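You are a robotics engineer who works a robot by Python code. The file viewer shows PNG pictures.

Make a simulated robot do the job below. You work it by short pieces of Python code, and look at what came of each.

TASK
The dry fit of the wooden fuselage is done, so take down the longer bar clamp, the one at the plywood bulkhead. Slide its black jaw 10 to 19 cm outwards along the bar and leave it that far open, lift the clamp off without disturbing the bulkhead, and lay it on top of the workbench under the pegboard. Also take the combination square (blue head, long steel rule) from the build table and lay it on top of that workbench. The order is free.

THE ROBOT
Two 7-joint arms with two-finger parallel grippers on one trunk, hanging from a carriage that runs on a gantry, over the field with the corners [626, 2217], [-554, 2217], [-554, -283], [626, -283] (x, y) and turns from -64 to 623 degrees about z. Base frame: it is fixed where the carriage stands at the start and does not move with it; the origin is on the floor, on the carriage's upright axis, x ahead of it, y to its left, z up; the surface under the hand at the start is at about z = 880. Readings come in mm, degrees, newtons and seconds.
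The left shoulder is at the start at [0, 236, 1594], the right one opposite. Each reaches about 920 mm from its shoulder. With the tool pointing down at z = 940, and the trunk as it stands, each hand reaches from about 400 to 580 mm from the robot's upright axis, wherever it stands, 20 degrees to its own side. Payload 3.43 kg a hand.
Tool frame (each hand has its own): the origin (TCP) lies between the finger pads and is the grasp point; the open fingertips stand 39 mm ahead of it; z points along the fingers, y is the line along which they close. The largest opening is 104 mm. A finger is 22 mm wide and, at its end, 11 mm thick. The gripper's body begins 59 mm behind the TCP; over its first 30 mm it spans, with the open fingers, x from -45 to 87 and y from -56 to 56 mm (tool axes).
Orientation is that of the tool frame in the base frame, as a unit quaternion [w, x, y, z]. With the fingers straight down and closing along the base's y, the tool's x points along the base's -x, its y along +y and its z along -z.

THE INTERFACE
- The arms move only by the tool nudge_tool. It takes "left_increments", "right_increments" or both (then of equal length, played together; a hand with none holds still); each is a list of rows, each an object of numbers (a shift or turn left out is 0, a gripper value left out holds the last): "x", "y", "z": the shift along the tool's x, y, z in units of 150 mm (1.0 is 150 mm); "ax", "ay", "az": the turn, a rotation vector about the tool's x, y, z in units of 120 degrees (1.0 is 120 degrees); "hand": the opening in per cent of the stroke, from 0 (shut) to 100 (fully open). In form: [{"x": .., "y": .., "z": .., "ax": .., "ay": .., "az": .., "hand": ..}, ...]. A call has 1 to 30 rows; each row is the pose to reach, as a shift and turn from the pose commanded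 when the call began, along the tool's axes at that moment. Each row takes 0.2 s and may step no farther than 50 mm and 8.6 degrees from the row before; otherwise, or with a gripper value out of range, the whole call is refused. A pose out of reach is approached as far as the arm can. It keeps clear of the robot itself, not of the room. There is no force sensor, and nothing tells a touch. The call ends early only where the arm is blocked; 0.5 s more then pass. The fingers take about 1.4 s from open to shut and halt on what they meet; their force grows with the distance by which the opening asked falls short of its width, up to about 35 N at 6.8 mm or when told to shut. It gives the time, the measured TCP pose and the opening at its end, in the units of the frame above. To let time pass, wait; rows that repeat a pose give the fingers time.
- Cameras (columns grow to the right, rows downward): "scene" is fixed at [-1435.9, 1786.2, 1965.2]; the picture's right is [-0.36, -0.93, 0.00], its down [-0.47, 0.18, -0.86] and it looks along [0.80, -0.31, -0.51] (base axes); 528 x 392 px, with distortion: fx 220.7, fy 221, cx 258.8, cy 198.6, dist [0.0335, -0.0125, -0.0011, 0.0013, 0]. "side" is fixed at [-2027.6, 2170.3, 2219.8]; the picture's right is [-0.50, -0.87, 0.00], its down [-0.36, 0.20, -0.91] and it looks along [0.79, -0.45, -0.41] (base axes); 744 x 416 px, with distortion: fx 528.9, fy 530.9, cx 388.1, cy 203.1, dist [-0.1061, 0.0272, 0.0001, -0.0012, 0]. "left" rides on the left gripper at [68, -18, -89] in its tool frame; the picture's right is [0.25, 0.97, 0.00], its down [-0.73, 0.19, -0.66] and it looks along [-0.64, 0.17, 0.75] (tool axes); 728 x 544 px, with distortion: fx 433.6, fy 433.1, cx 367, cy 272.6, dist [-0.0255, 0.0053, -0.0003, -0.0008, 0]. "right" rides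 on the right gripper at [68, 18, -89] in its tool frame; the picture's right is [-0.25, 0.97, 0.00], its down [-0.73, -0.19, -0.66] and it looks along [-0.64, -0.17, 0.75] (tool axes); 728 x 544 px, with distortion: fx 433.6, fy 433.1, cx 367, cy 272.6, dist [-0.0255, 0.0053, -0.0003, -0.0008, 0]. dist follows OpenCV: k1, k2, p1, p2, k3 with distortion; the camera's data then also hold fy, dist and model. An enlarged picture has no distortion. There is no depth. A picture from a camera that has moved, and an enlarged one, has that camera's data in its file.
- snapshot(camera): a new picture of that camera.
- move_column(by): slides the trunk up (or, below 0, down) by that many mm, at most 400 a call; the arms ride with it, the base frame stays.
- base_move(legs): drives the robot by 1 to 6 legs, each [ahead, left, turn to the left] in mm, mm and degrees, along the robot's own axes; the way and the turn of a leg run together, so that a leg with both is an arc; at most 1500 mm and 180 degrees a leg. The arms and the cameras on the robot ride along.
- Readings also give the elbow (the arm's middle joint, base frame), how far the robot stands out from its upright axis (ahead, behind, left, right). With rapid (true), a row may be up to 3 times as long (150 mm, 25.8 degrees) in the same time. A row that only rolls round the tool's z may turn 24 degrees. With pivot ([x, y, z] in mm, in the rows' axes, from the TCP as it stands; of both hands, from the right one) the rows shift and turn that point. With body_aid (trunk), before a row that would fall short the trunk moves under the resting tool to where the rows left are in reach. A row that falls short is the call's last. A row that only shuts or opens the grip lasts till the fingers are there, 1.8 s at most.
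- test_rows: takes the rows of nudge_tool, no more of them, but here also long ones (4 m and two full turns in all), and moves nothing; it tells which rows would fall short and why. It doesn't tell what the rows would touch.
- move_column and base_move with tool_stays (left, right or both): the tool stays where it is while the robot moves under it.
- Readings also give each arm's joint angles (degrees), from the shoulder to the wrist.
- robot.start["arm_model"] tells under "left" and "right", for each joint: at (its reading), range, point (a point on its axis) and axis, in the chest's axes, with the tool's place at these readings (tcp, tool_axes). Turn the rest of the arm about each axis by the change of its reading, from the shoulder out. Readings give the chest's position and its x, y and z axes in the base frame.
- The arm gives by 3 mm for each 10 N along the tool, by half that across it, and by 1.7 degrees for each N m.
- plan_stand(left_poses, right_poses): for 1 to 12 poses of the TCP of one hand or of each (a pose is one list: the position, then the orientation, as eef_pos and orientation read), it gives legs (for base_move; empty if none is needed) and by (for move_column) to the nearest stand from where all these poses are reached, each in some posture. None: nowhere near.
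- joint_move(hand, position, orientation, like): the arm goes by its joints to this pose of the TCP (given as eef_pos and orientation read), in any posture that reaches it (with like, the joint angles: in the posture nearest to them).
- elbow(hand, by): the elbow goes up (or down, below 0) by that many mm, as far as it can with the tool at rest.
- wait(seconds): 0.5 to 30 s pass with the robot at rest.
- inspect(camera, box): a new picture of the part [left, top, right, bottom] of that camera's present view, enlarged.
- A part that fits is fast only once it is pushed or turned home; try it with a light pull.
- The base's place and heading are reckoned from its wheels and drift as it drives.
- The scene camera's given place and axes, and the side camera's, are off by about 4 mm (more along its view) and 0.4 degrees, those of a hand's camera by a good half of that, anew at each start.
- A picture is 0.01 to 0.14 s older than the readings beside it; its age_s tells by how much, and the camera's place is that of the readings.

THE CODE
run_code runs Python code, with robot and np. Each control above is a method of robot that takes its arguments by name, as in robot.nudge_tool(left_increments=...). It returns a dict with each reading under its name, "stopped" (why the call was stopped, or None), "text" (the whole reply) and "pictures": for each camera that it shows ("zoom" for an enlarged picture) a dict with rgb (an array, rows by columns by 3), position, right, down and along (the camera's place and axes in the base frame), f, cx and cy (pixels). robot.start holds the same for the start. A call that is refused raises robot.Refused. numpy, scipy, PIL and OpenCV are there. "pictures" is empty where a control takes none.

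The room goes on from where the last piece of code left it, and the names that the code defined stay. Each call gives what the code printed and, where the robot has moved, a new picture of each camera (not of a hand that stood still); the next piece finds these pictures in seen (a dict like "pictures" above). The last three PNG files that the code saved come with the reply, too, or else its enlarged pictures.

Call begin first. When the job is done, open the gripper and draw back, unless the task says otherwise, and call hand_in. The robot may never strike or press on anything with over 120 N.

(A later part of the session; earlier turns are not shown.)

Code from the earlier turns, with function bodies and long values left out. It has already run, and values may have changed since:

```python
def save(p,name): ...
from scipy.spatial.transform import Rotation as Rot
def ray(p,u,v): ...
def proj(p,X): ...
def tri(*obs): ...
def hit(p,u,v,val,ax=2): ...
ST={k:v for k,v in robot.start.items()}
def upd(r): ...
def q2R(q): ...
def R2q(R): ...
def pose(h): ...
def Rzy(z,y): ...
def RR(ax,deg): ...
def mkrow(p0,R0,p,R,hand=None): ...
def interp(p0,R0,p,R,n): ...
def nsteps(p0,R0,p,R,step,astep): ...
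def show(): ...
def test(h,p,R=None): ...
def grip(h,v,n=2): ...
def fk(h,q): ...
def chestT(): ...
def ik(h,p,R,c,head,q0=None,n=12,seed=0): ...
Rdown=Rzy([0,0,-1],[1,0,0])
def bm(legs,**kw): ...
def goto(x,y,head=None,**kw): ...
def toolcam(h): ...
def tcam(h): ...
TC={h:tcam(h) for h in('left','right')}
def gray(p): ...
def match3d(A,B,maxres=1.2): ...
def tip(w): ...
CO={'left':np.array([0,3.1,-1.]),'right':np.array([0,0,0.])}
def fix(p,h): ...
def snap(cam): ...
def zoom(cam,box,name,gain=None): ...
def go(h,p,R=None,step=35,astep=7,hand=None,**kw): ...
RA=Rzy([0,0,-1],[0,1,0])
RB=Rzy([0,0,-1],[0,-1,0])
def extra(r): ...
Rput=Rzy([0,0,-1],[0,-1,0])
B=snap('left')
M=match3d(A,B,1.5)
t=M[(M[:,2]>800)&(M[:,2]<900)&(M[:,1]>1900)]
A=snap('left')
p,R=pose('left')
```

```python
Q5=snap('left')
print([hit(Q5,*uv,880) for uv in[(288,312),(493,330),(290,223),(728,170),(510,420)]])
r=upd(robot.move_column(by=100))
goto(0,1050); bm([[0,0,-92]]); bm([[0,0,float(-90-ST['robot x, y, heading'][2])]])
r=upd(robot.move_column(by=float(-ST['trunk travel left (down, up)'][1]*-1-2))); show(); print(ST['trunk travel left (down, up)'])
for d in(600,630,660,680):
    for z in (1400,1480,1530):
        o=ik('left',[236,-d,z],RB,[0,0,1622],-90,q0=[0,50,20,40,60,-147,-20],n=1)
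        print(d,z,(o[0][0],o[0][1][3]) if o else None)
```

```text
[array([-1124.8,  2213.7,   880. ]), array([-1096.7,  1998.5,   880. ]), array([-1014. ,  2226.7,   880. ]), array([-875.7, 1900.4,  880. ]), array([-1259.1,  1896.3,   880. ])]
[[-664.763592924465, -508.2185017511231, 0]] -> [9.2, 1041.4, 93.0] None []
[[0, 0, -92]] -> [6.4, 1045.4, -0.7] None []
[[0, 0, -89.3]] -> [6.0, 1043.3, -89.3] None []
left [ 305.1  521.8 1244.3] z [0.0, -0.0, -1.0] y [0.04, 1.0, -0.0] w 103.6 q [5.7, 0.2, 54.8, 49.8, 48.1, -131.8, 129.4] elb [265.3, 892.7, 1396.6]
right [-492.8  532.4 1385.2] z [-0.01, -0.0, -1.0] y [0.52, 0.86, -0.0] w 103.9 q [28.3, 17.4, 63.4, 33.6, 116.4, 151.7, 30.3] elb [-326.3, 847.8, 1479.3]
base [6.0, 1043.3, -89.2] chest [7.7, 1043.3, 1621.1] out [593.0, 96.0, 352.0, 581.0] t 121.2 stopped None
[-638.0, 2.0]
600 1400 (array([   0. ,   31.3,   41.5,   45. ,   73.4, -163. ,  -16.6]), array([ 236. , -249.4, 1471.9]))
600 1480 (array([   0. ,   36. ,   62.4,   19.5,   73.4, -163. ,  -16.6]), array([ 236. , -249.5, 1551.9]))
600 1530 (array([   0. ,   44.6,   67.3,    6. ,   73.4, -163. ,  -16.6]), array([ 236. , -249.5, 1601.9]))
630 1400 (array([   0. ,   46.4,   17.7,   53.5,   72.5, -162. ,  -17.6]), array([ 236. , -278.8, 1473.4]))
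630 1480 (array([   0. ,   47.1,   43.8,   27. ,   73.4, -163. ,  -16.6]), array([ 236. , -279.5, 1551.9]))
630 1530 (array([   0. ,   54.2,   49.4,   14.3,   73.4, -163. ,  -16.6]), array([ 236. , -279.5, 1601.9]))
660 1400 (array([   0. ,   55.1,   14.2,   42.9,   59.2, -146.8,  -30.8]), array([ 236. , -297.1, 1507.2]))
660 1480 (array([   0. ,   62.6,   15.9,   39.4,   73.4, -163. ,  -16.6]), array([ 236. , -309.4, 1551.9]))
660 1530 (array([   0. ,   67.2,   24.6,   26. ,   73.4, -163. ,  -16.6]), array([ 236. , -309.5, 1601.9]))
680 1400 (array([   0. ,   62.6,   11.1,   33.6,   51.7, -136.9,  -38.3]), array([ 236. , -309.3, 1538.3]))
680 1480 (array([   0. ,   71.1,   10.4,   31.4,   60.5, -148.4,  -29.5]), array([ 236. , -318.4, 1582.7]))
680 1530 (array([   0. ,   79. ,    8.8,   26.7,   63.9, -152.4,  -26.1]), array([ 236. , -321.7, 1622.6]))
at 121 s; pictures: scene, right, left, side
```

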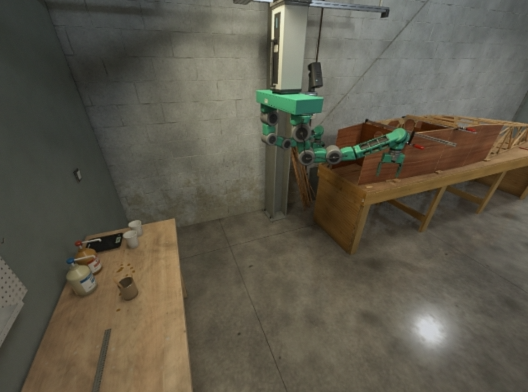

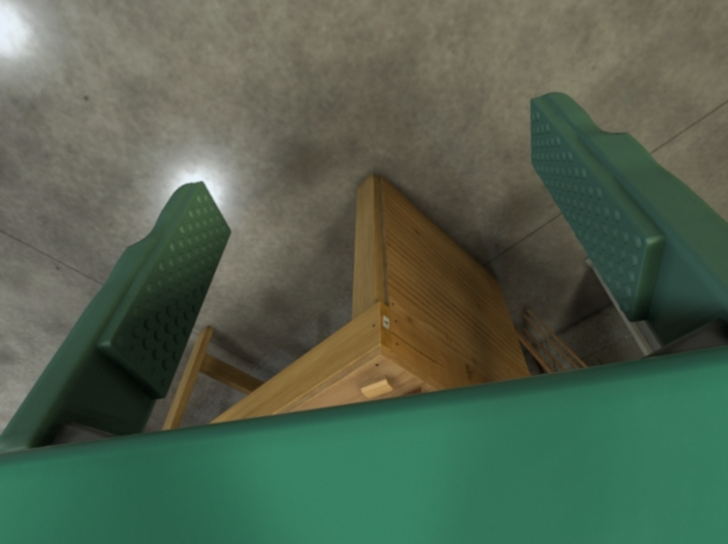

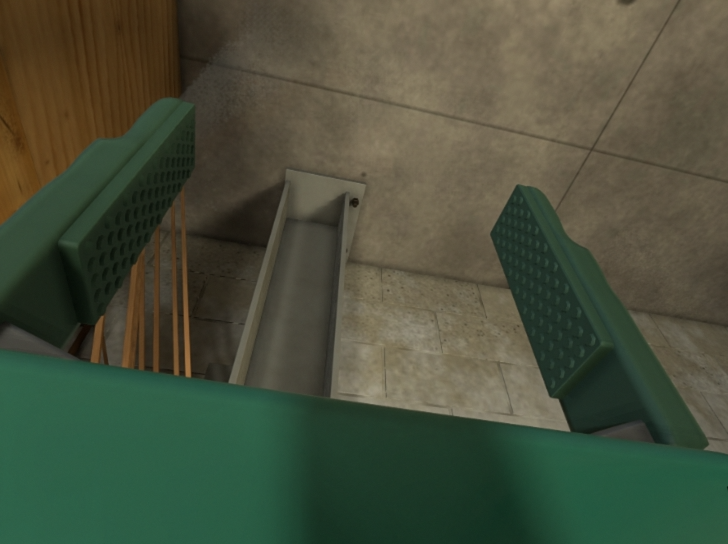

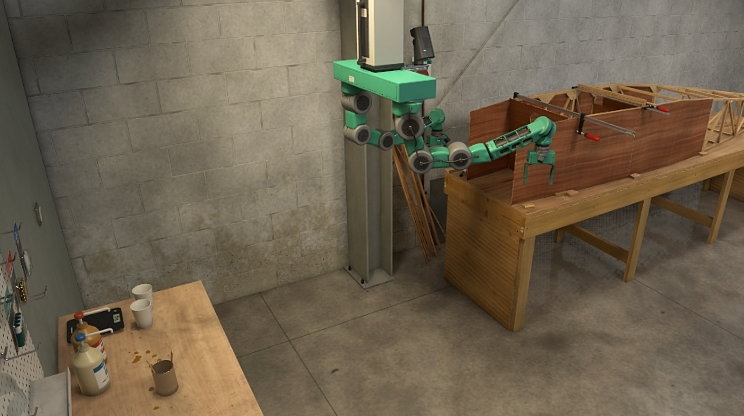

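```python
c=np.array(ST['chest position'])
go('left',[c[0]+236,c[1]-640,1330],Rdown)
go('left',[c[0]+236,c[1]-675,1420],RB)
go('left',[c[0]+236,c[1]-675,1520],RB)
go('right',[c[0]-260,c[1]-670,1400],RA)
go('right',[c[0]-260,c[1]-675,1520],RA); show()
```

```text
left [ 245.9  367.  1517.8] z [0.0, -0.0, -1.0] y [-0.0, -1.0, 0.0] w 103.6 q [-0.8, 74.2, 17.3, 20.8, 58.8, -146.6, -31.0] elb [242.9, 730.0, 1625.0]
right [-256.3  366.3 1517.1] z [0.0, 0.0, -1.0] y [-0.0, 1.0, 0.0] w 103.9 q [3.3, 71.3, 24.9, 15.2, 122.2, 145.3, 29.5] elb [-239.0, 733.2, 1631.6]
base [6.0, 1043.3, -89.2] chest [9.0, 1044.2, 1624.8] out [746.0, 94.0, 322.0, 370.0] t 133.4 stopped None
at 133 s; pictures: scene, right, left, side
```

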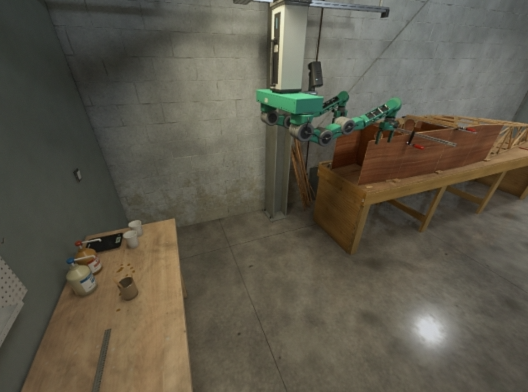

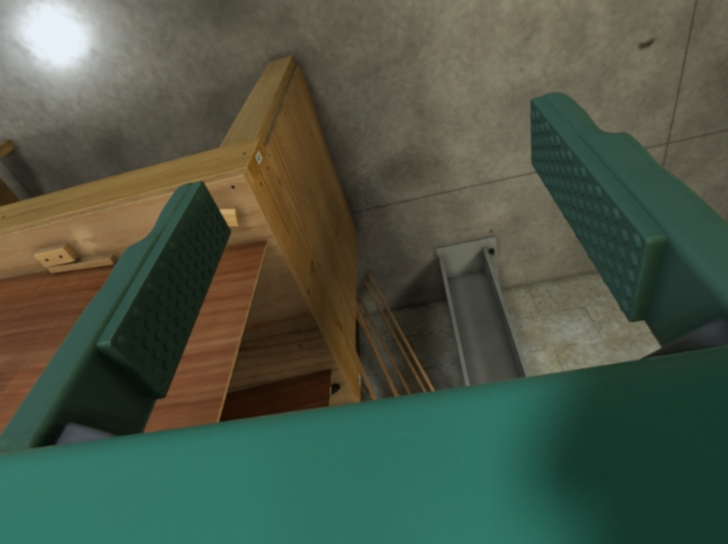

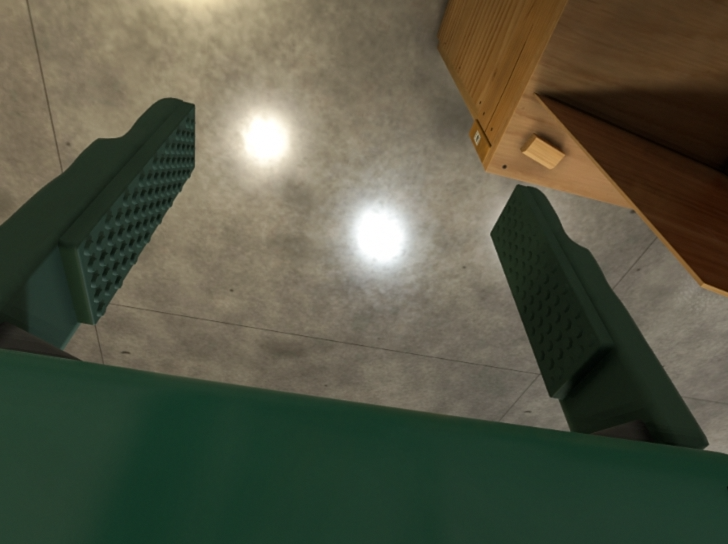

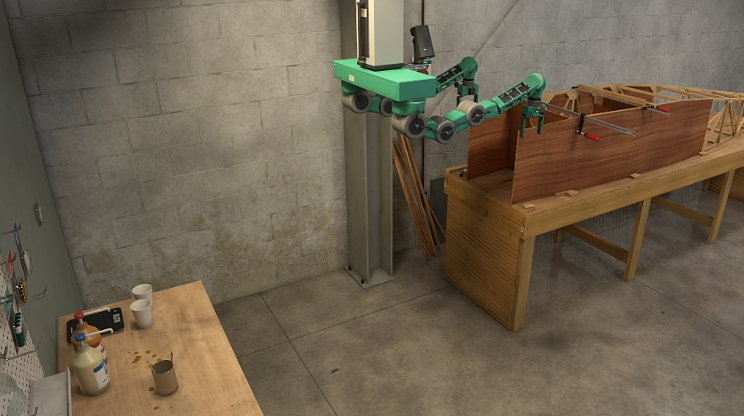

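```python
goto(210,500); goto(210,360); show()
K1={h:snap(h) for h in('left','right')}
```

```text
[[546.0953260834406, 196.39446231964038, 0]] -> [212.4, 499.2, -89.1] None []
[[139.1451296798988, -4.586162487761452, 0]] -> [206.2, 356.9, -88.9] None []
left [ 447.8 -320.8 1517. ] z [0.0, -0.0, -1.0] y [0.01, -1.0, 0.0] w 103.6 q [-0.8, 74.2, 17.3, 20.7, 58.8, -146.6, -31.0] elb [444.0, 44.0, 1625.0]
right [ -52.2 -322.3 1516.3] z [0.0, 0.0, -1.0] y [-0.0, 1.0, 0.0] w 103.9 q [3.3, 71.3, 24.9, 15.2, 122.2, 145.3, 29.5] elb [-39.5, 42.0, 1631.1]
base [206.2, 356.9, -88.9] chest [209.4, 356.0, 1624.7] out [746.0, 94.0, 322.0, 370.0] t 138.3 stopped None
at 138 s; pictures: scene, right, left, side
```

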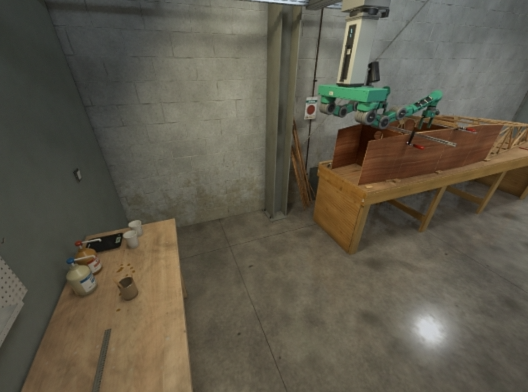

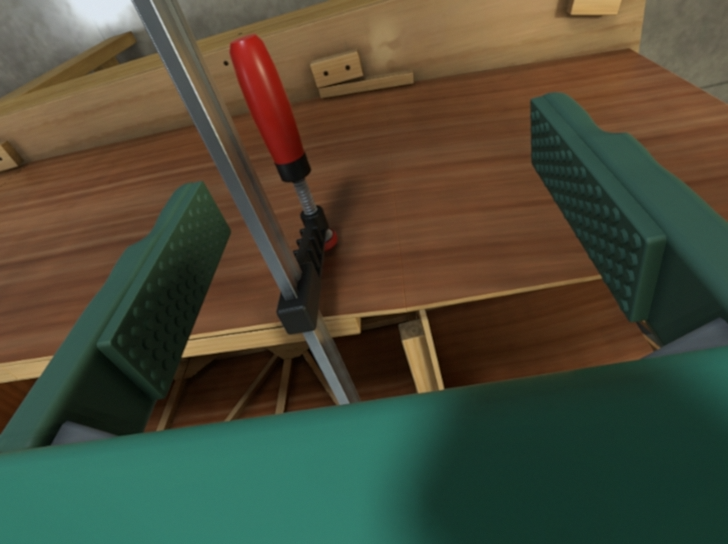

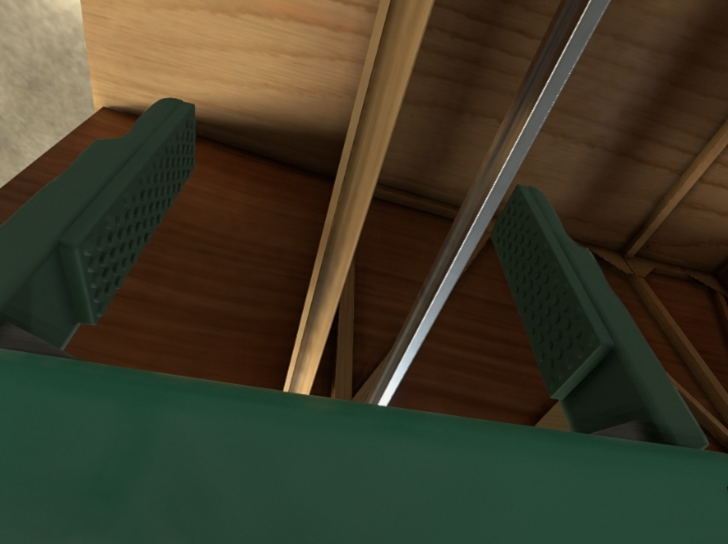

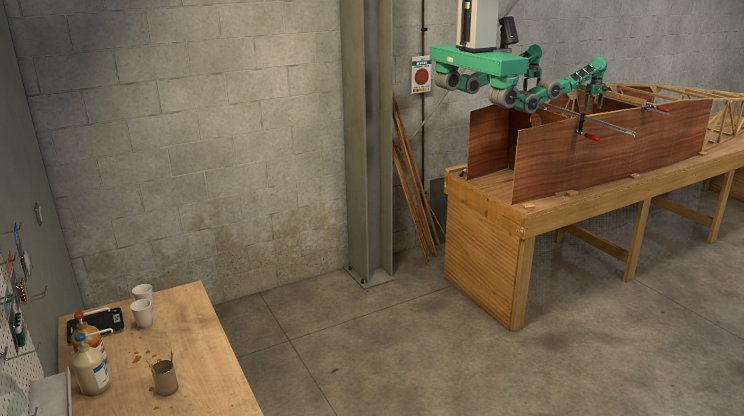

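```python
goto(210,262)
def go2(pl,Rl,pr,Rr,step=30,astep=5,hl=None,hr=None,n=None,**kw):
    l0=pose('left');r0=pose('right')
    n=n or max(nsteps(*l0,pl,Rl,step,astep),nsteps(*r0,pr,Rr,step,astep))
    return play(interp(*l0,pl,Rl,n),interp(*r0,pr,Rr,n),hl,hr,**kw)
def play(L,Rr,hl=None,hr=None,**kw):
    while L:
        l0=pose('left');r0=pose('right')
        r=upd(robot.nudge_tool(left_increments=[mkrow(*l0,a,b,hl) for a,b in L[:30]],right_increments=[mkrow(*r0,a,b,hr) for a,b in Rr[:30]],**kw))
        L,Rr=L[30:],Rr[30:]
        if r['stopped'] or extra(r):
            print('!!',r['stopped'],extra(r)); raise RuntimeError('short')
    return r
go2([420,-370,1500],RB,[20,-370,1500],RA); show()
K2={h:snap(h) for h in('left','right')}
zr2=zoom('right',[180,60,460,340],'a.png',0.7); save(K2['left'],'c.png')
go2([420,-430,1500],RB,[20,-430,1500],RA); show()
K3={h:snap(h) for h in('left','right')}
zr3=zoom('right',[260,60,540,340],'b.png',0.7)
```

```text
[[94.95546136146284, 1.977462422331725, 0]] -> [212.3, 260.2, -89.1] None []
left [ 418.  -369.1 1499. ] z [-0.0, -0.0, -1.0] y [-0.0, -1.0, 0.0] w 103.6 q [-3.9, 50.2, 48.5, 16.6, 65.7, -154.3, -21.9] elb [436.3, -14.9, 1586.8]
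right [  19.  -372.5 1500.1] z [0.0, -0.0, -1.0] y [0.0, 1.0, 0.0] w 103.9 q [-2.6, 48.2, 51.6, 16.0, 113.2, 156.1, 26.9] elb [-6.7, -16.4, 1582.2]
base [212.3, 259.7, -89.1] chest [213.7, 261.4, 1626.8] out [700.0, 94.0, 311.0, 310.0] t 141.4 stopped None
left [ 418.7 -430.  1498.2] z [0.01, 0.0, -1.0] y [-0.0, -1.0, -0.0] w 103.6 q [-3.7, 85.5, 3.1, 17.1, 49.5, -134.2, -37.8] elb [437.4, -58.9, 1648.0]
right [  20.7 -429.8 1497.9] z [-0.0, -0.0, -1.0] y [-0.0, 1.0, -0.0] w 103.9 q [-2.5, 75.2, 14.8, 19.3, 125.5, 140.6, 39.2] elb [-2.3, -59.3, 1624.2]
base [212.3, 259.7, -89.1] chest [213.7, 261.4, 1626.8] out [761.0, 94.0, 311.0, 310.0] t 142.7 stopped None
at 143 s; pictures: scene, right, left, side, a.png, c.png, b.png
```

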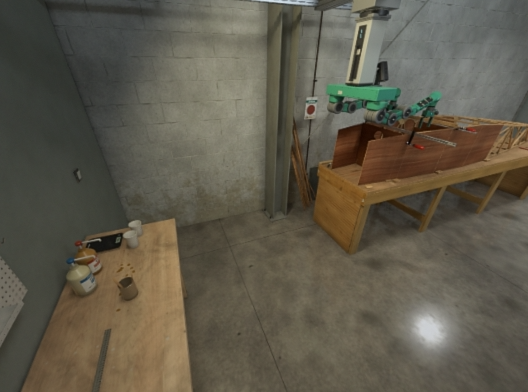

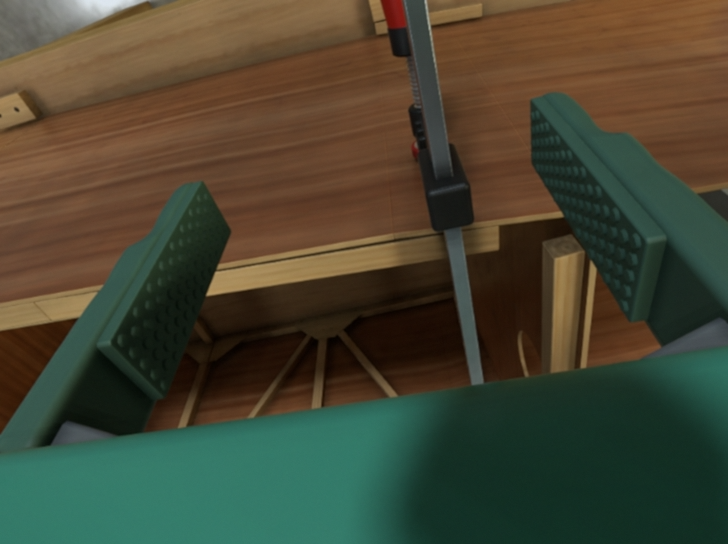

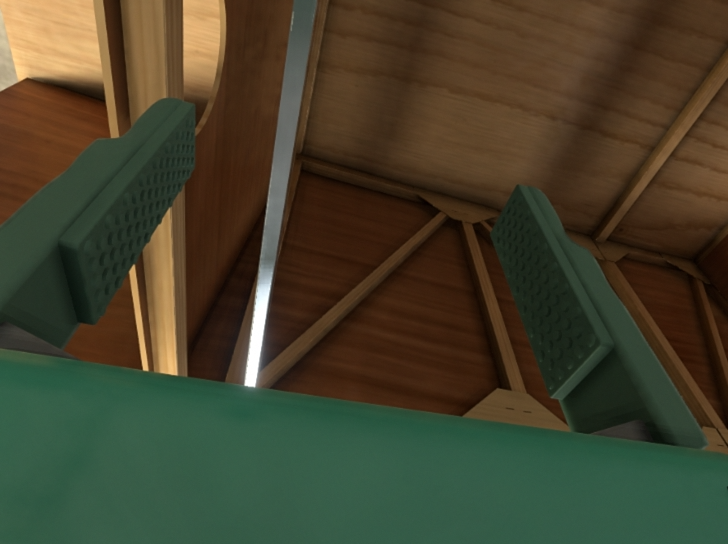

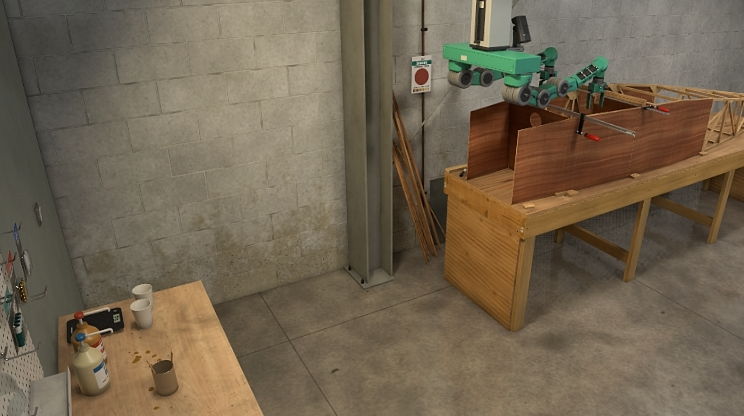

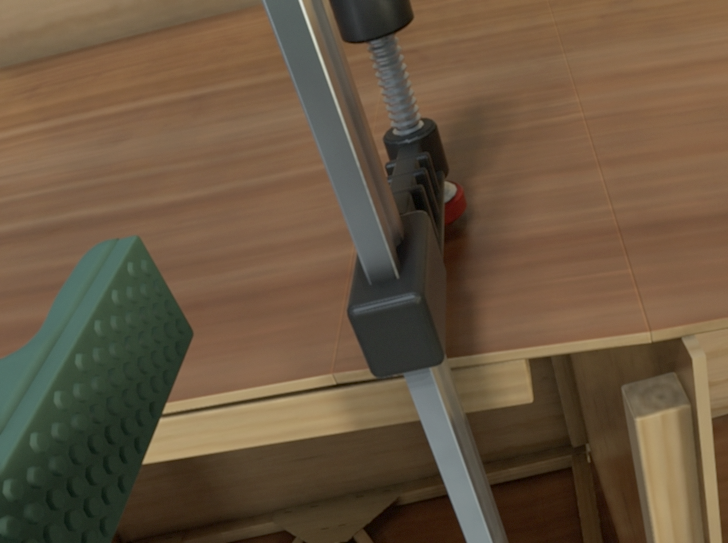

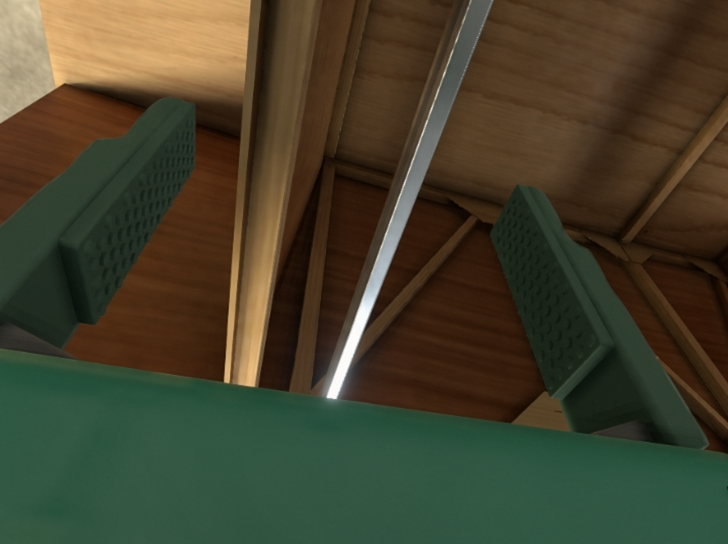

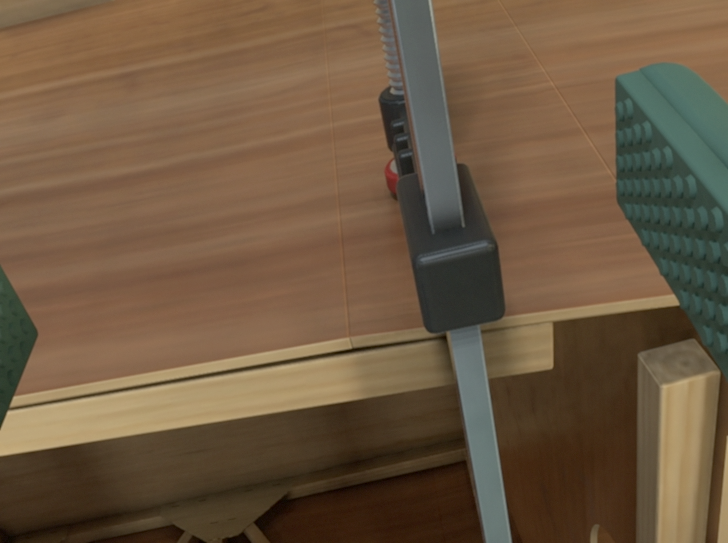

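```python
for nm,a,b in [('jaw outer -y',(351,311),(417,260)),('jaw outer +y',(420,296),(495,244)),('jaw inner -y',(375,377),(429,332)),('jaw inner +y',(443,363),(503,318)),('bar in -y',(369,283),(432,233)),('bar in +y',(398,278),(464,227)),('longeron end',(533,402),(553,368)),('batten',(622,386),(639,354)),('panel seam',(334,378),(352,346))]:
    print(nm,tri((zr2,*a),(zr3,*b)))
def plane(p,a,b):
    o,d1=ray(p,*a);_,d2=ray(p,*b);n=np.cross(d1,d2);return n/np.linalg.norm(n),o
def line_at(pl1,pl2,x):
    (n1,o1),(n2,o2)=pl1,pl2
    yz=np.linalg.solve([n1[1:],n2[1:]],[n1@o1-n1[0]*x,n2@o2-n2[0]*x]);return np.r_[x,yz]
a=plane(K2['left'],(483,0),(332,397));b=plane(K3['left'],(305,0),(250,385))
print('bar top (left cam)',[line_at(a,b,x) for x in(200,300,420)])
a=plane(K2['left'],(256,0),(227,380));b=plane(K3['left'],(99,0),(146,370))
print('bulkhead top',[line_at(a,b,x) for x in(200,300,420)])
a=plane(zr2,(283,0),(478,540));b=plane(zr3,(412,0),(497,540))
print('bar top (right cam)',[line_at(a,b,x) for x in(0,70,200)])
```

```text
jaw outer -y (array([  65.3, -410.8, 1411.7]), [0.4, 0.4])
jaw outer +y (array([  64.8, -391.9, 1412.9]), [0.5, 0.5])
jaw inner -y (array([  86.9, -411.4, 1412.9]), [0.3, 0.3])
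jaw inner +y (array([  87.7, -392.1, 1412.2]), [0.4, 0.4])
bar in -y (array([  63.4, -405.9, 1403.4]), [0.5, 0.5])
bar in +y (array([  63.7, -397.9, 1403.7]), [0.5, 0.5])
longeron end (array([ 137.9, -374.4, 1377. ]), [0.3, 0.3])
batten (array([ 149.3, -343.7, 1364.8]), [0.5, 0.5])
panel seam (array([ 110.2, -435.7, 1378.9]), [1.1, 1.1])
bar top (left cam) [array([ 200. , -399.7, 1405. ]), array([ 300. , -399.9, 1406.9]), array([ 420. , -400.2, 1409.2])]
bulkhead top [array([ 200. , -319.6, 1388.8]), array([ 300. , -319.5, 1389.4]), array([ 420. , -319.5, 1390.1])]
bar top (right cam) [array([   0. , -401.4, 1401.7]), array([  70. , -401.8, 1403.1]), array([ 200. , -402.5, 1405.6])]
at 143 s; pictures: none, as the robot has not moved
```

```python
ref_side=zoom('side',[455,80,655,200],'c.png')
go2([420,-400,1470],RB,[76,-401.5,1470],RA,hl=38,hr=50)
go2([420,-400,1425],RB,[76,-401.5,1425],RA,step=12)
go2([420,-400,1397],RB,[76,-401.5,1394],RA,step=8); show()
```

```text
left [ 419.  -401.2 1394.1] z [-0.0, 0.01, -1.0] y [-0.0, -1.0, -0.01] w 40.0 q [-3.8, 54.7, 25.0, 27.2, 51.6, -136.7, -35.9] elb [436.6, -31.7, 1536.9]
right [  77.6 -400.3 1395.1] z [-0.0, 0.0, -1.0] y [0.0, 1.0, -0.0] w 52.2 q [-7.5, 52.5, 25.9, 29.6, 127.3, 138.2, 46.1] elb [22.9, -35.7, 1528.0]
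base [212.3, 259.7, -89.1] chest [214.2, 261.3, 1623.4] out [731.0, 94.0, 311.0, 315.0] t 147.1 stopped None
at 147 s; pictures: scene, right, left, side, c.png
```

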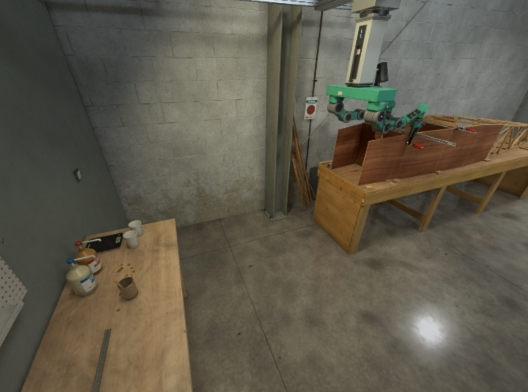

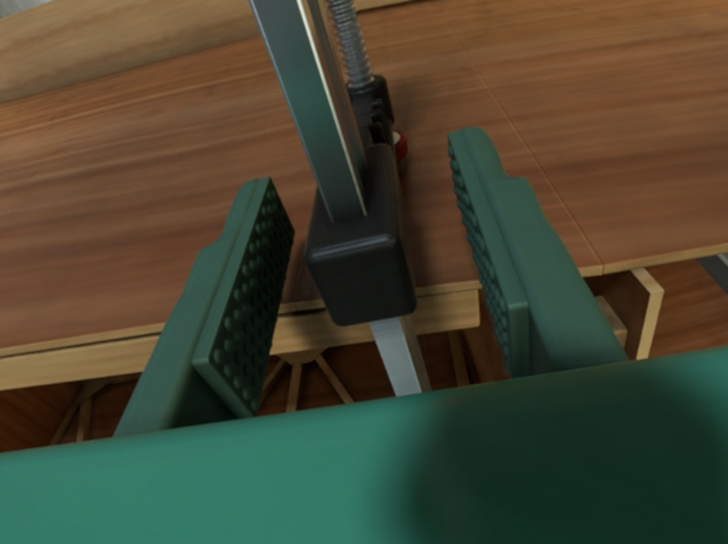

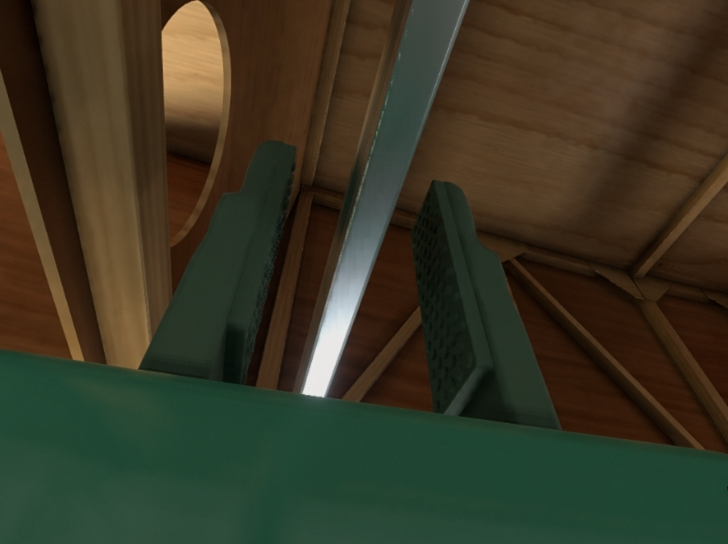

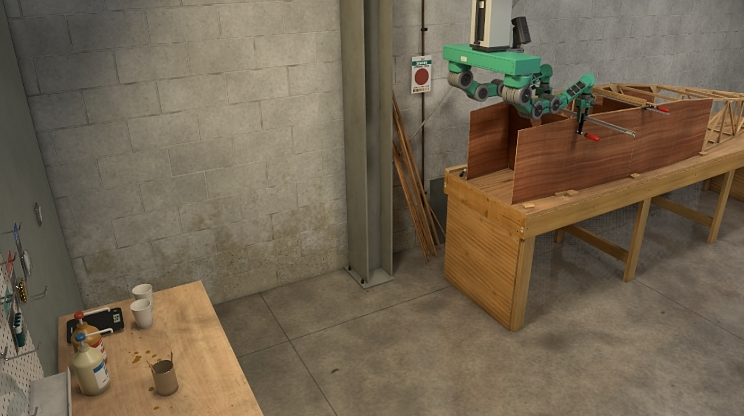

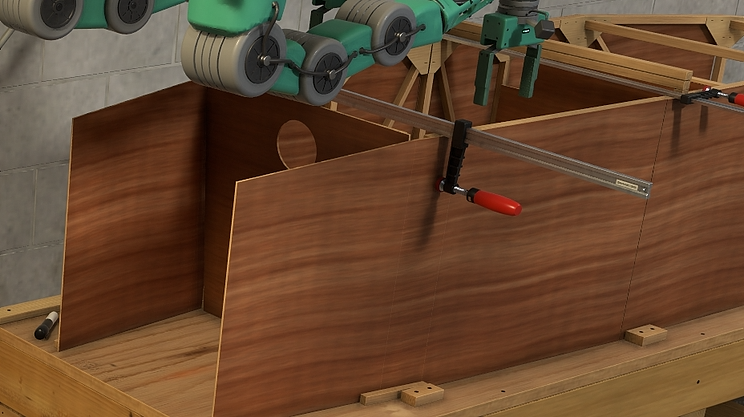

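```python
TF={h:dict(TC[h],position=TC[h]['position']+CO[h]) for h in TC}
print([hit(TF['left'],*uv,-15) for uv in[(413,0),(469,0),(351,220),(388,220),(303,393),(324,395)]])
print([hit(TF['right'],*uv,-17.5) for uv in[(308,255),(396,240),(335,325),(415,311)]])
```

```text
[array([ 58.9,  -5.4, -15. ]), array([ 61.1,   2.7, -15. ]), array([ 18.3,  -5.3, -15. ]), array([ 20.2,   2.1, -15. ]), array([-46.4,  -5. , -15. ]), array([-45.9,   1.4, -15. ])]
[array([ 13. ,  -9.5, -17.5]), array([ 12.2,  10.3, -17.5]), array([-10.5, -10.6, -17.5]), array([-10.6,  10.3, -17.5])]
at 147 s; pictures: none, as the robot has not moved
```

```python
upd(robot.nudge_tool(left_increments=[{'y':-1.5/150,'hand':14}]*3,right_increments=[{'hand':26}]*3))
grip('left',0,3); show(); grip('right',0,3); show()
J0={h:snap(h) for h in('left','right')}; pr0=pose('right')[0]; pl0=pose('left')[0]
```

```text
left [ 418.3 -400.4 1393.8] z [-0.0, 0.01, -1.0] y [-0.0, -1.0, -0.01] w 8.1 q [-3.7, 54.1, 25.4, 27.5, 51.7, -136.9, -35.8] elb [434.9, -31.7, 1533.1]
right [  77.6 -400.2 1395. ] z [-0.0, 0.0, -1.0] y [0.0, 1.0, -0.0] w 26.9 q [-7.4, 52.5, 26.0, 29.6, 127.3, 138.2, 46.1] elb [22.9, -35.7, 1528.0]
base [212.3, 259.7, -89.1] chest [214.2, 261.4, 1623.4] out [730.0, 94.0, 311.0, 315.0] t 149.9 stopped None
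left [ 418.3 -400.4 1393.8] z [-0.0, 0.0, -1.0] y [-0.0, -1.0, -0.0] w 8.1 q [-3.7, 54.0, 25.5, 27.6, 51.7, -136.9, -35.8] elb [431.8, -32.5, 1534.0]
right [  77.6 -399.9 1394.7] z [-0.0, 0.0, -1.0] y [0.0, 1.0, 0.0] w 20.7 q [-7.4, 52.6, 25.9, 29.4, 127.2, 138.3, 46.0] elb [22.9, -35.7, 1528.0]
base [212.3, 259.7, -89.1] chest [214.2, 261.4, 1623.4] out [729.0, 94.0, 311.0, 315.0] t 151.3 stopped None
at 151 s; pictures: scene, right, left, side
```

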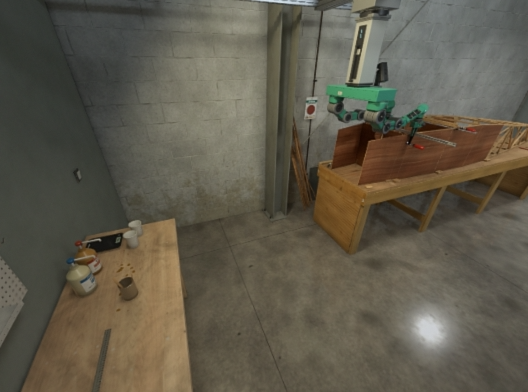

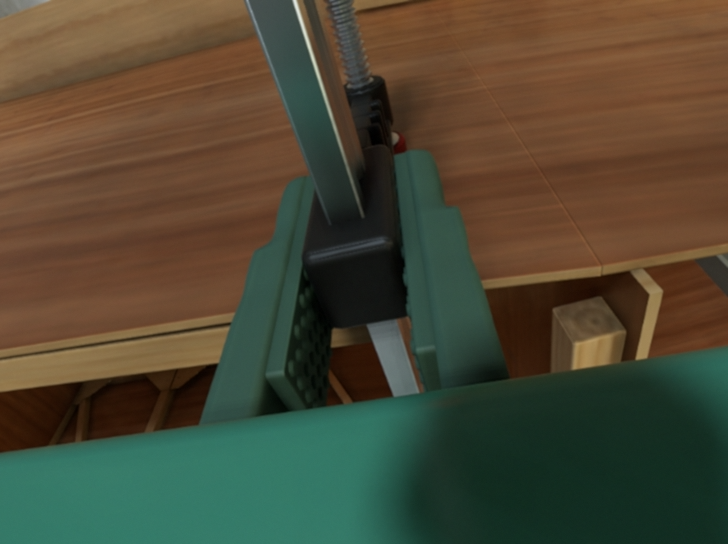

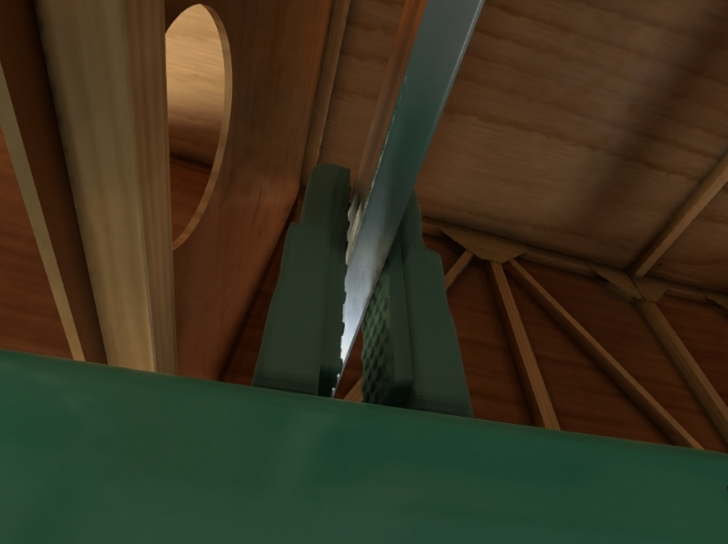

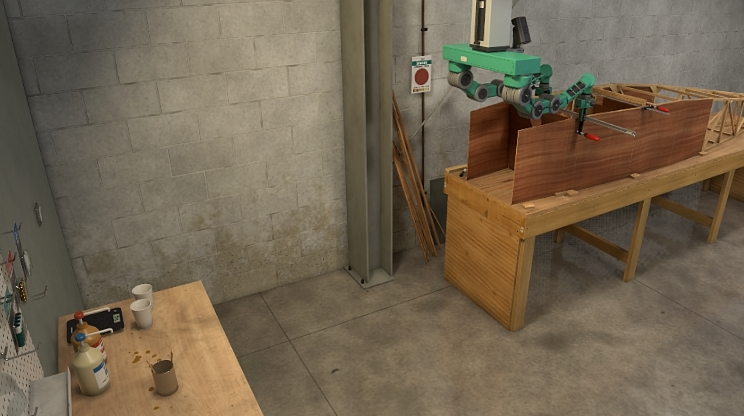

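```python
dbar=np.array([-1,0.002,-0.018]); dbar/=np.linalg.norm(dbar)
p,R=pose('right'); go('right',p+dbar*15,R,step=2.5); show()
print(pose('right')[0]-pr0,pose('left')[0]-pl0)
```

```text
left [ 418.3 -400.4 1393.8] z [-0.0, 0.0, -1.0] y [-0.0, -1.0, -0.0] w 8.1 q [-3.7, 53.9, 25.5, 27.6, 51.7, -136.8, -35.8] elb [431.8, -32.5, 1534.0]
right [  65.1 -399.1 1394.6] z [-0.0, 0.0, -1.0] y [0.0, 1.0, 0.0] w 20.7 q [-6.4, 51.8, 26.8, 29.7, 126.8, 138.8, 44.6] elb [13.9, -35.1, 1524.8]
base [212.3, 259.7, -89.1] chest [214.5, 261.4, 1623.4] out [729.0, 94.0, 312.0, 314.0] t 153.1 stopped None
[-12.5   0.8  -0.1] [0. 0. 0.]
at 153 s; pictures: scene, right, side
```

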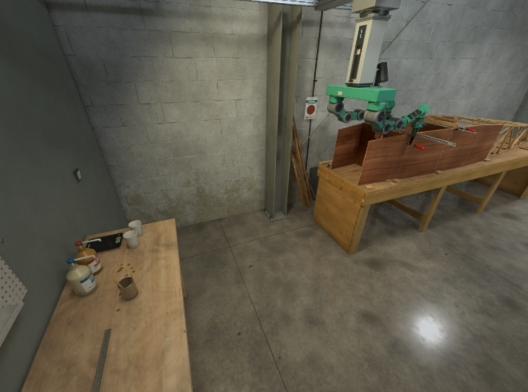

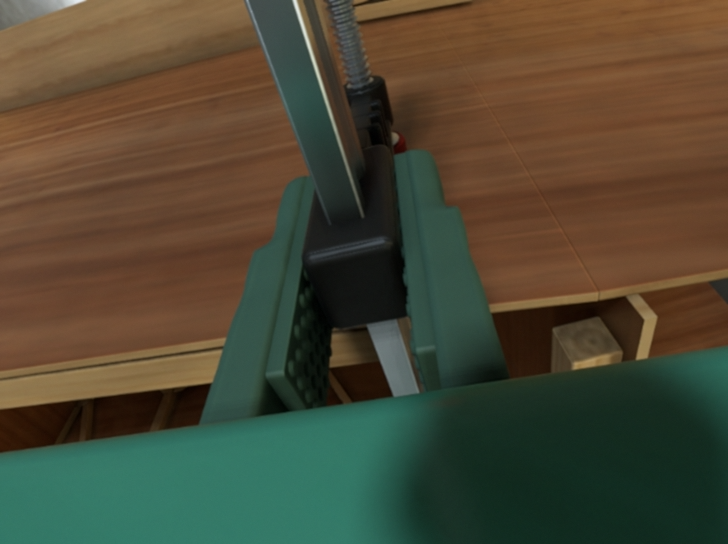

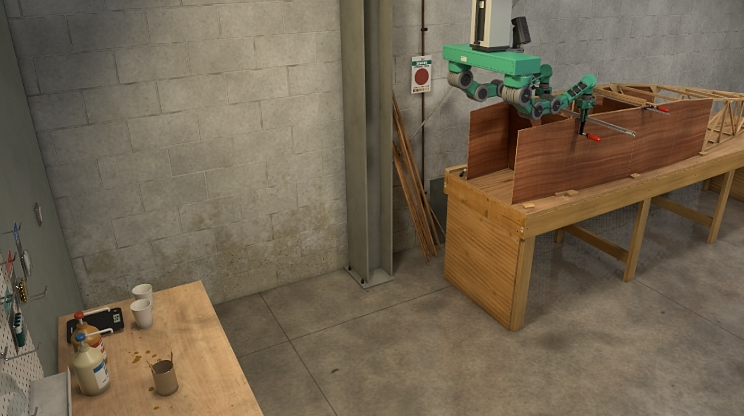

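```python
p,R=pose('right'); go('right',pr0+dbar*80,R,step=6)
print(pose('right')[0]-pr0,pose('left')[0]-pl0)
p,R=pose('right'); go('right',pr0+dbar*145,R,step=6); show()
print(pose('right')[0]-pr0,pose('left')[0]-pl0)
zs=zoom('side',[455,80,655,200],'c.png')
```

```text
[-80.9  -1.6  -1.4] [0.  0.1 0. ]
left [ 418.3 -399.9 1393.8] z [-0.0, 0.01, -1.0] y [-0.0, -1.0, -0.01] w 8.1 q [-3.7, 54.0, 25.6, 27.6, 51.8, -136.9, -35.8] elb [431.8, -32.5, 1534.0]
right [ -66.4 -398.  1390.4] z [-0.0, 0.0, -1.0] y [0.0, 1.0, 0.0] w 20.7 q [5.0, 49.1, 29.9, 29.6, 126.2, 139.6, 32.7] elb [-41.4, -31.6, 1523.3]
base [212.3, 259.7, -89.1] chest [214.5, 261.6, 1623.4] out [729.0, 94.0, 312.0, 388.0] t 158.7 stopped None
[-144.     1.9   -4.3] [0.  0.5 0. ]
at 159 s; pictures: scene, right, side, c.png
```

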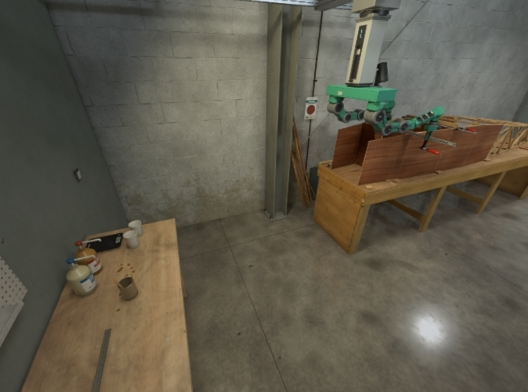

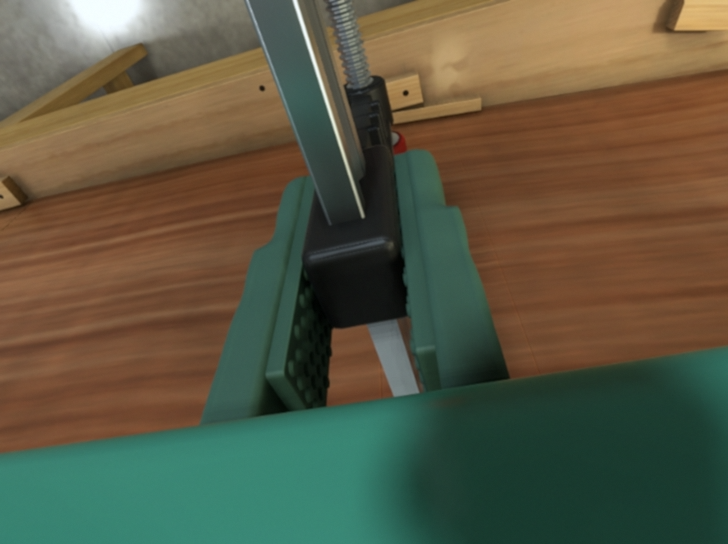

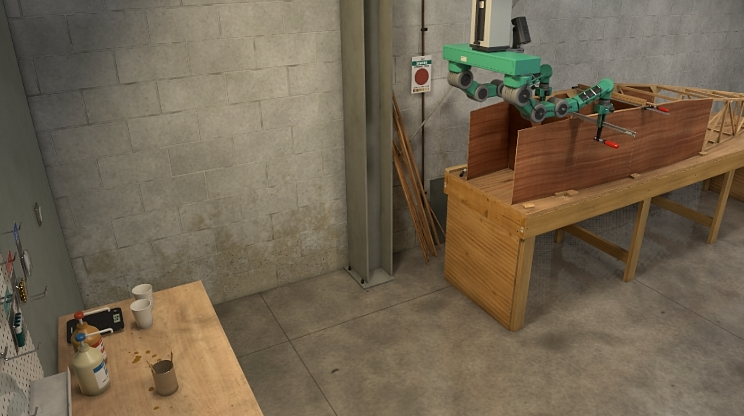

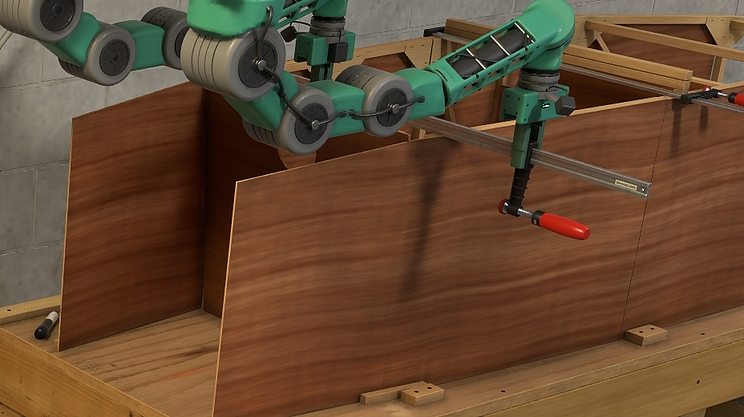

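```python
grip('right',45)
A=snap('right'); save(A,'a.png')
print([hit(TF['right'],*uv,-17.5) for uv in[(308,255),(396,240)]])
go('right',[-5,-400.5,1388],RA,step=10); show()
```

```text
[array([ 13. ,  -9.5, -17.5]), array([ 12.2,  10.3, -17.5])]
left [ 418.4 -400.  1393.8] z [-0.0, 0.01, -1.0] y [-0.0, -1.0, -0.01] w 8.1 q [-3.7, 54.0, 25.5, 27.5, 51.8, -137.0, -35.8] elb [433.2, -29.5, 1533.8]
right [  -5.5 -401.8 1385. ] z [-0.0, 0.0, -1.0] y [0.0, 1.0, 0.0] w 46.5 q [-0.3, 49.8, 27.5, 30.9, 126.7, 138.9, 38.5] elb [-18.3, -30.8, 1519.3]
base [212.3, 259.7, -89.1] chest [214.3, 261.5, 1623.4] out [729.0, 94.0, 311.0, 328.0] t 161.8 stopped None
at 162 s; pictures: scene, right, side, a.png
```

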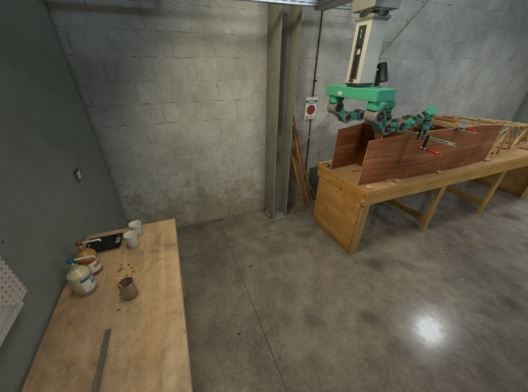

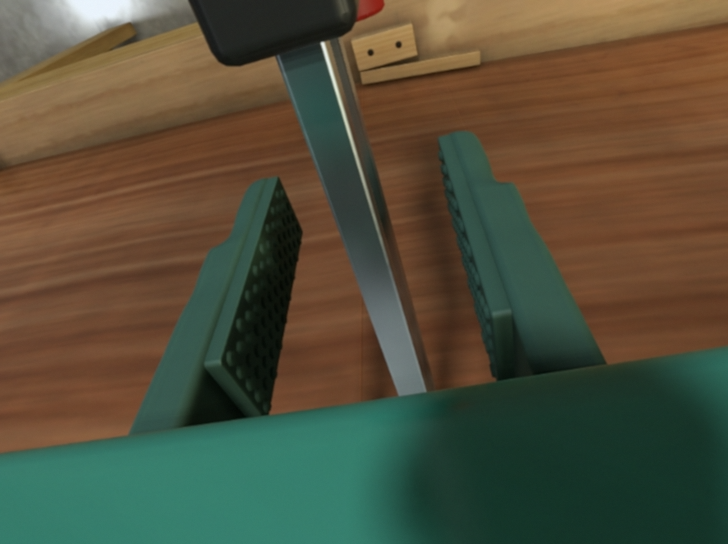

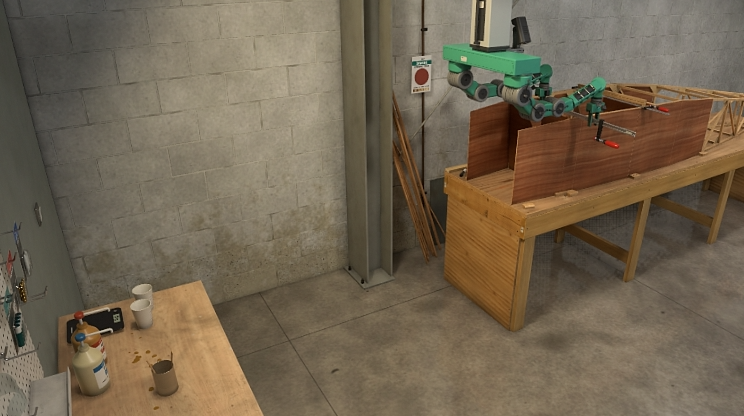

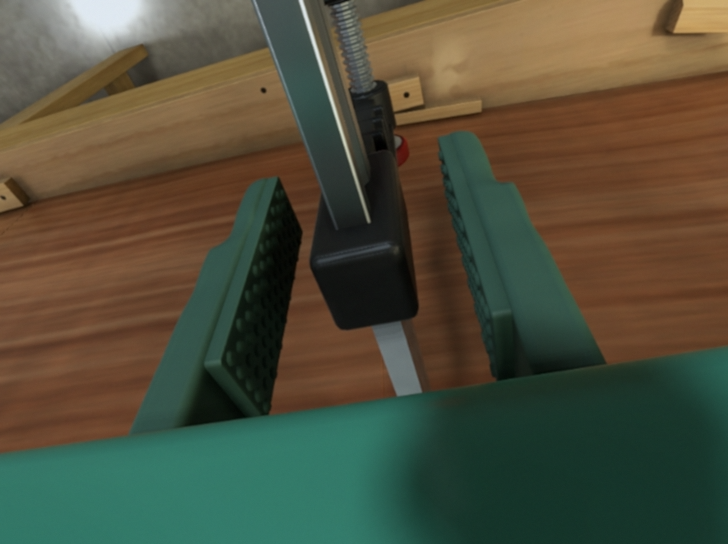

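```python
pts=[hit(TF['right'],*uv,-17) for uv in[(277,58),(320,43),(400,395),(422,392)]]; print(pts)
off=np.mean([pts[0][1],pts[1][1],pts[2][1],pts[3][1]]); print(off)
upd(robot.nudge_tool(right_increments=[{'y':float(off)/150,'hand':14}]*3)); grip('right',0,3); show()
def rigid2(d=(0,0,0),Rw=np.eye(3),piv=None,step=10,astep=3,hl=None,hr=None,ease=True):
    l0=pose('left');r0=pose('right'); piv=(l0[0]+r0[0])/2 if piv is None else np.array(piv,float)
    d=np.array(d,float); rv=Rot.from_matrix(Rw).as_rotvec()
    dist=max(np.linalg.norm(piv+Rw@(x[0]-piv)+d-x[0]) for x in(l0,r0))
    n=max(2,int(np.ceil(max(dist/step,np.degrees(np.linalg.norm(rv))/astep)))); assert n<=30,n
    ts=np.arange(1,n+1)/n
    if ease: ts=0.5*ts+0.5*(1-np.cos(np.pi*ts))/2
    path=lambda x:[(piv+Rot.from_rotvec(rv*t).apply(x[0]-piv)+d*t,Rot.from_rotvec(rv*t).as_matrix()@x[1]) for t in ts]
    return play(path(l0),path(r0),hl,hr)
H0={h:snap(h) for h in('left','right')}
rigid2([6,0,20],step=3); show()
zs=zoom('side',[455,80,655,200],'c.png')
```

```text
[array([ 52.7,  -0.7, -17. ]), array([ 53. ,   6.8, -17. ]), array([-46.7,  -1. , -17. ]), array([-46.8,   5.8, -17. ])]
2.743390973935953
left [ 418.4 -399.9 1393.8] z [-0.0, 0.0, -1.0] y [-0.0, -1.0, -0.0] w 8.1 q [-3.7, 53.8, 25.7, 27.7, 51.8, -137.0, -35.8] elb [437.9, -31.7, 1533.0]
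right [  -5.9 -398.6 1385.5] z [-0.01, 0.0, -1.0] y [0.0, 1.0, -0.0] w 8.0 q [-0.4, 48.3, 28.9, 31.6, 125.9, 139.8, 37.9] elb [-14.2, -31.9, 1516.2]
base [212.3, 259.7, -89.1] chest [214.3, 261.5, 1623.4] out [729.0, 94.0, 311.0, 327.0] t 164.1 stopped None
left [ 426.  -398.7 1415.2] z [0.0, 0.0, -1.0] y [-0.0, -1.0, -0.0] w 8.1 q [-3.2, 54.9, 27.8, 26.0, 53.7, -139.8, -34.3] elb [441.2, -34.3, 1544.7]
right [   0.6 -397.1 1404.5] z [-0.0, 0.0, -1.0] y [0.0, 1.0, 0.0] w 8.0 q [-0.9, 49.4, 30.6, 30.2, 123.8, 142.8, 36.2] elb [-9.8, -32.9, 1527.2]
base [212.3, 259.7, -89.1] chest [213.1, 262.1, 1621.4] out [727.0, 94.0, 311.0, 321.0] t 166.0 stopped None
at 166 s; pictures: scene, right, left, side, c.png
```

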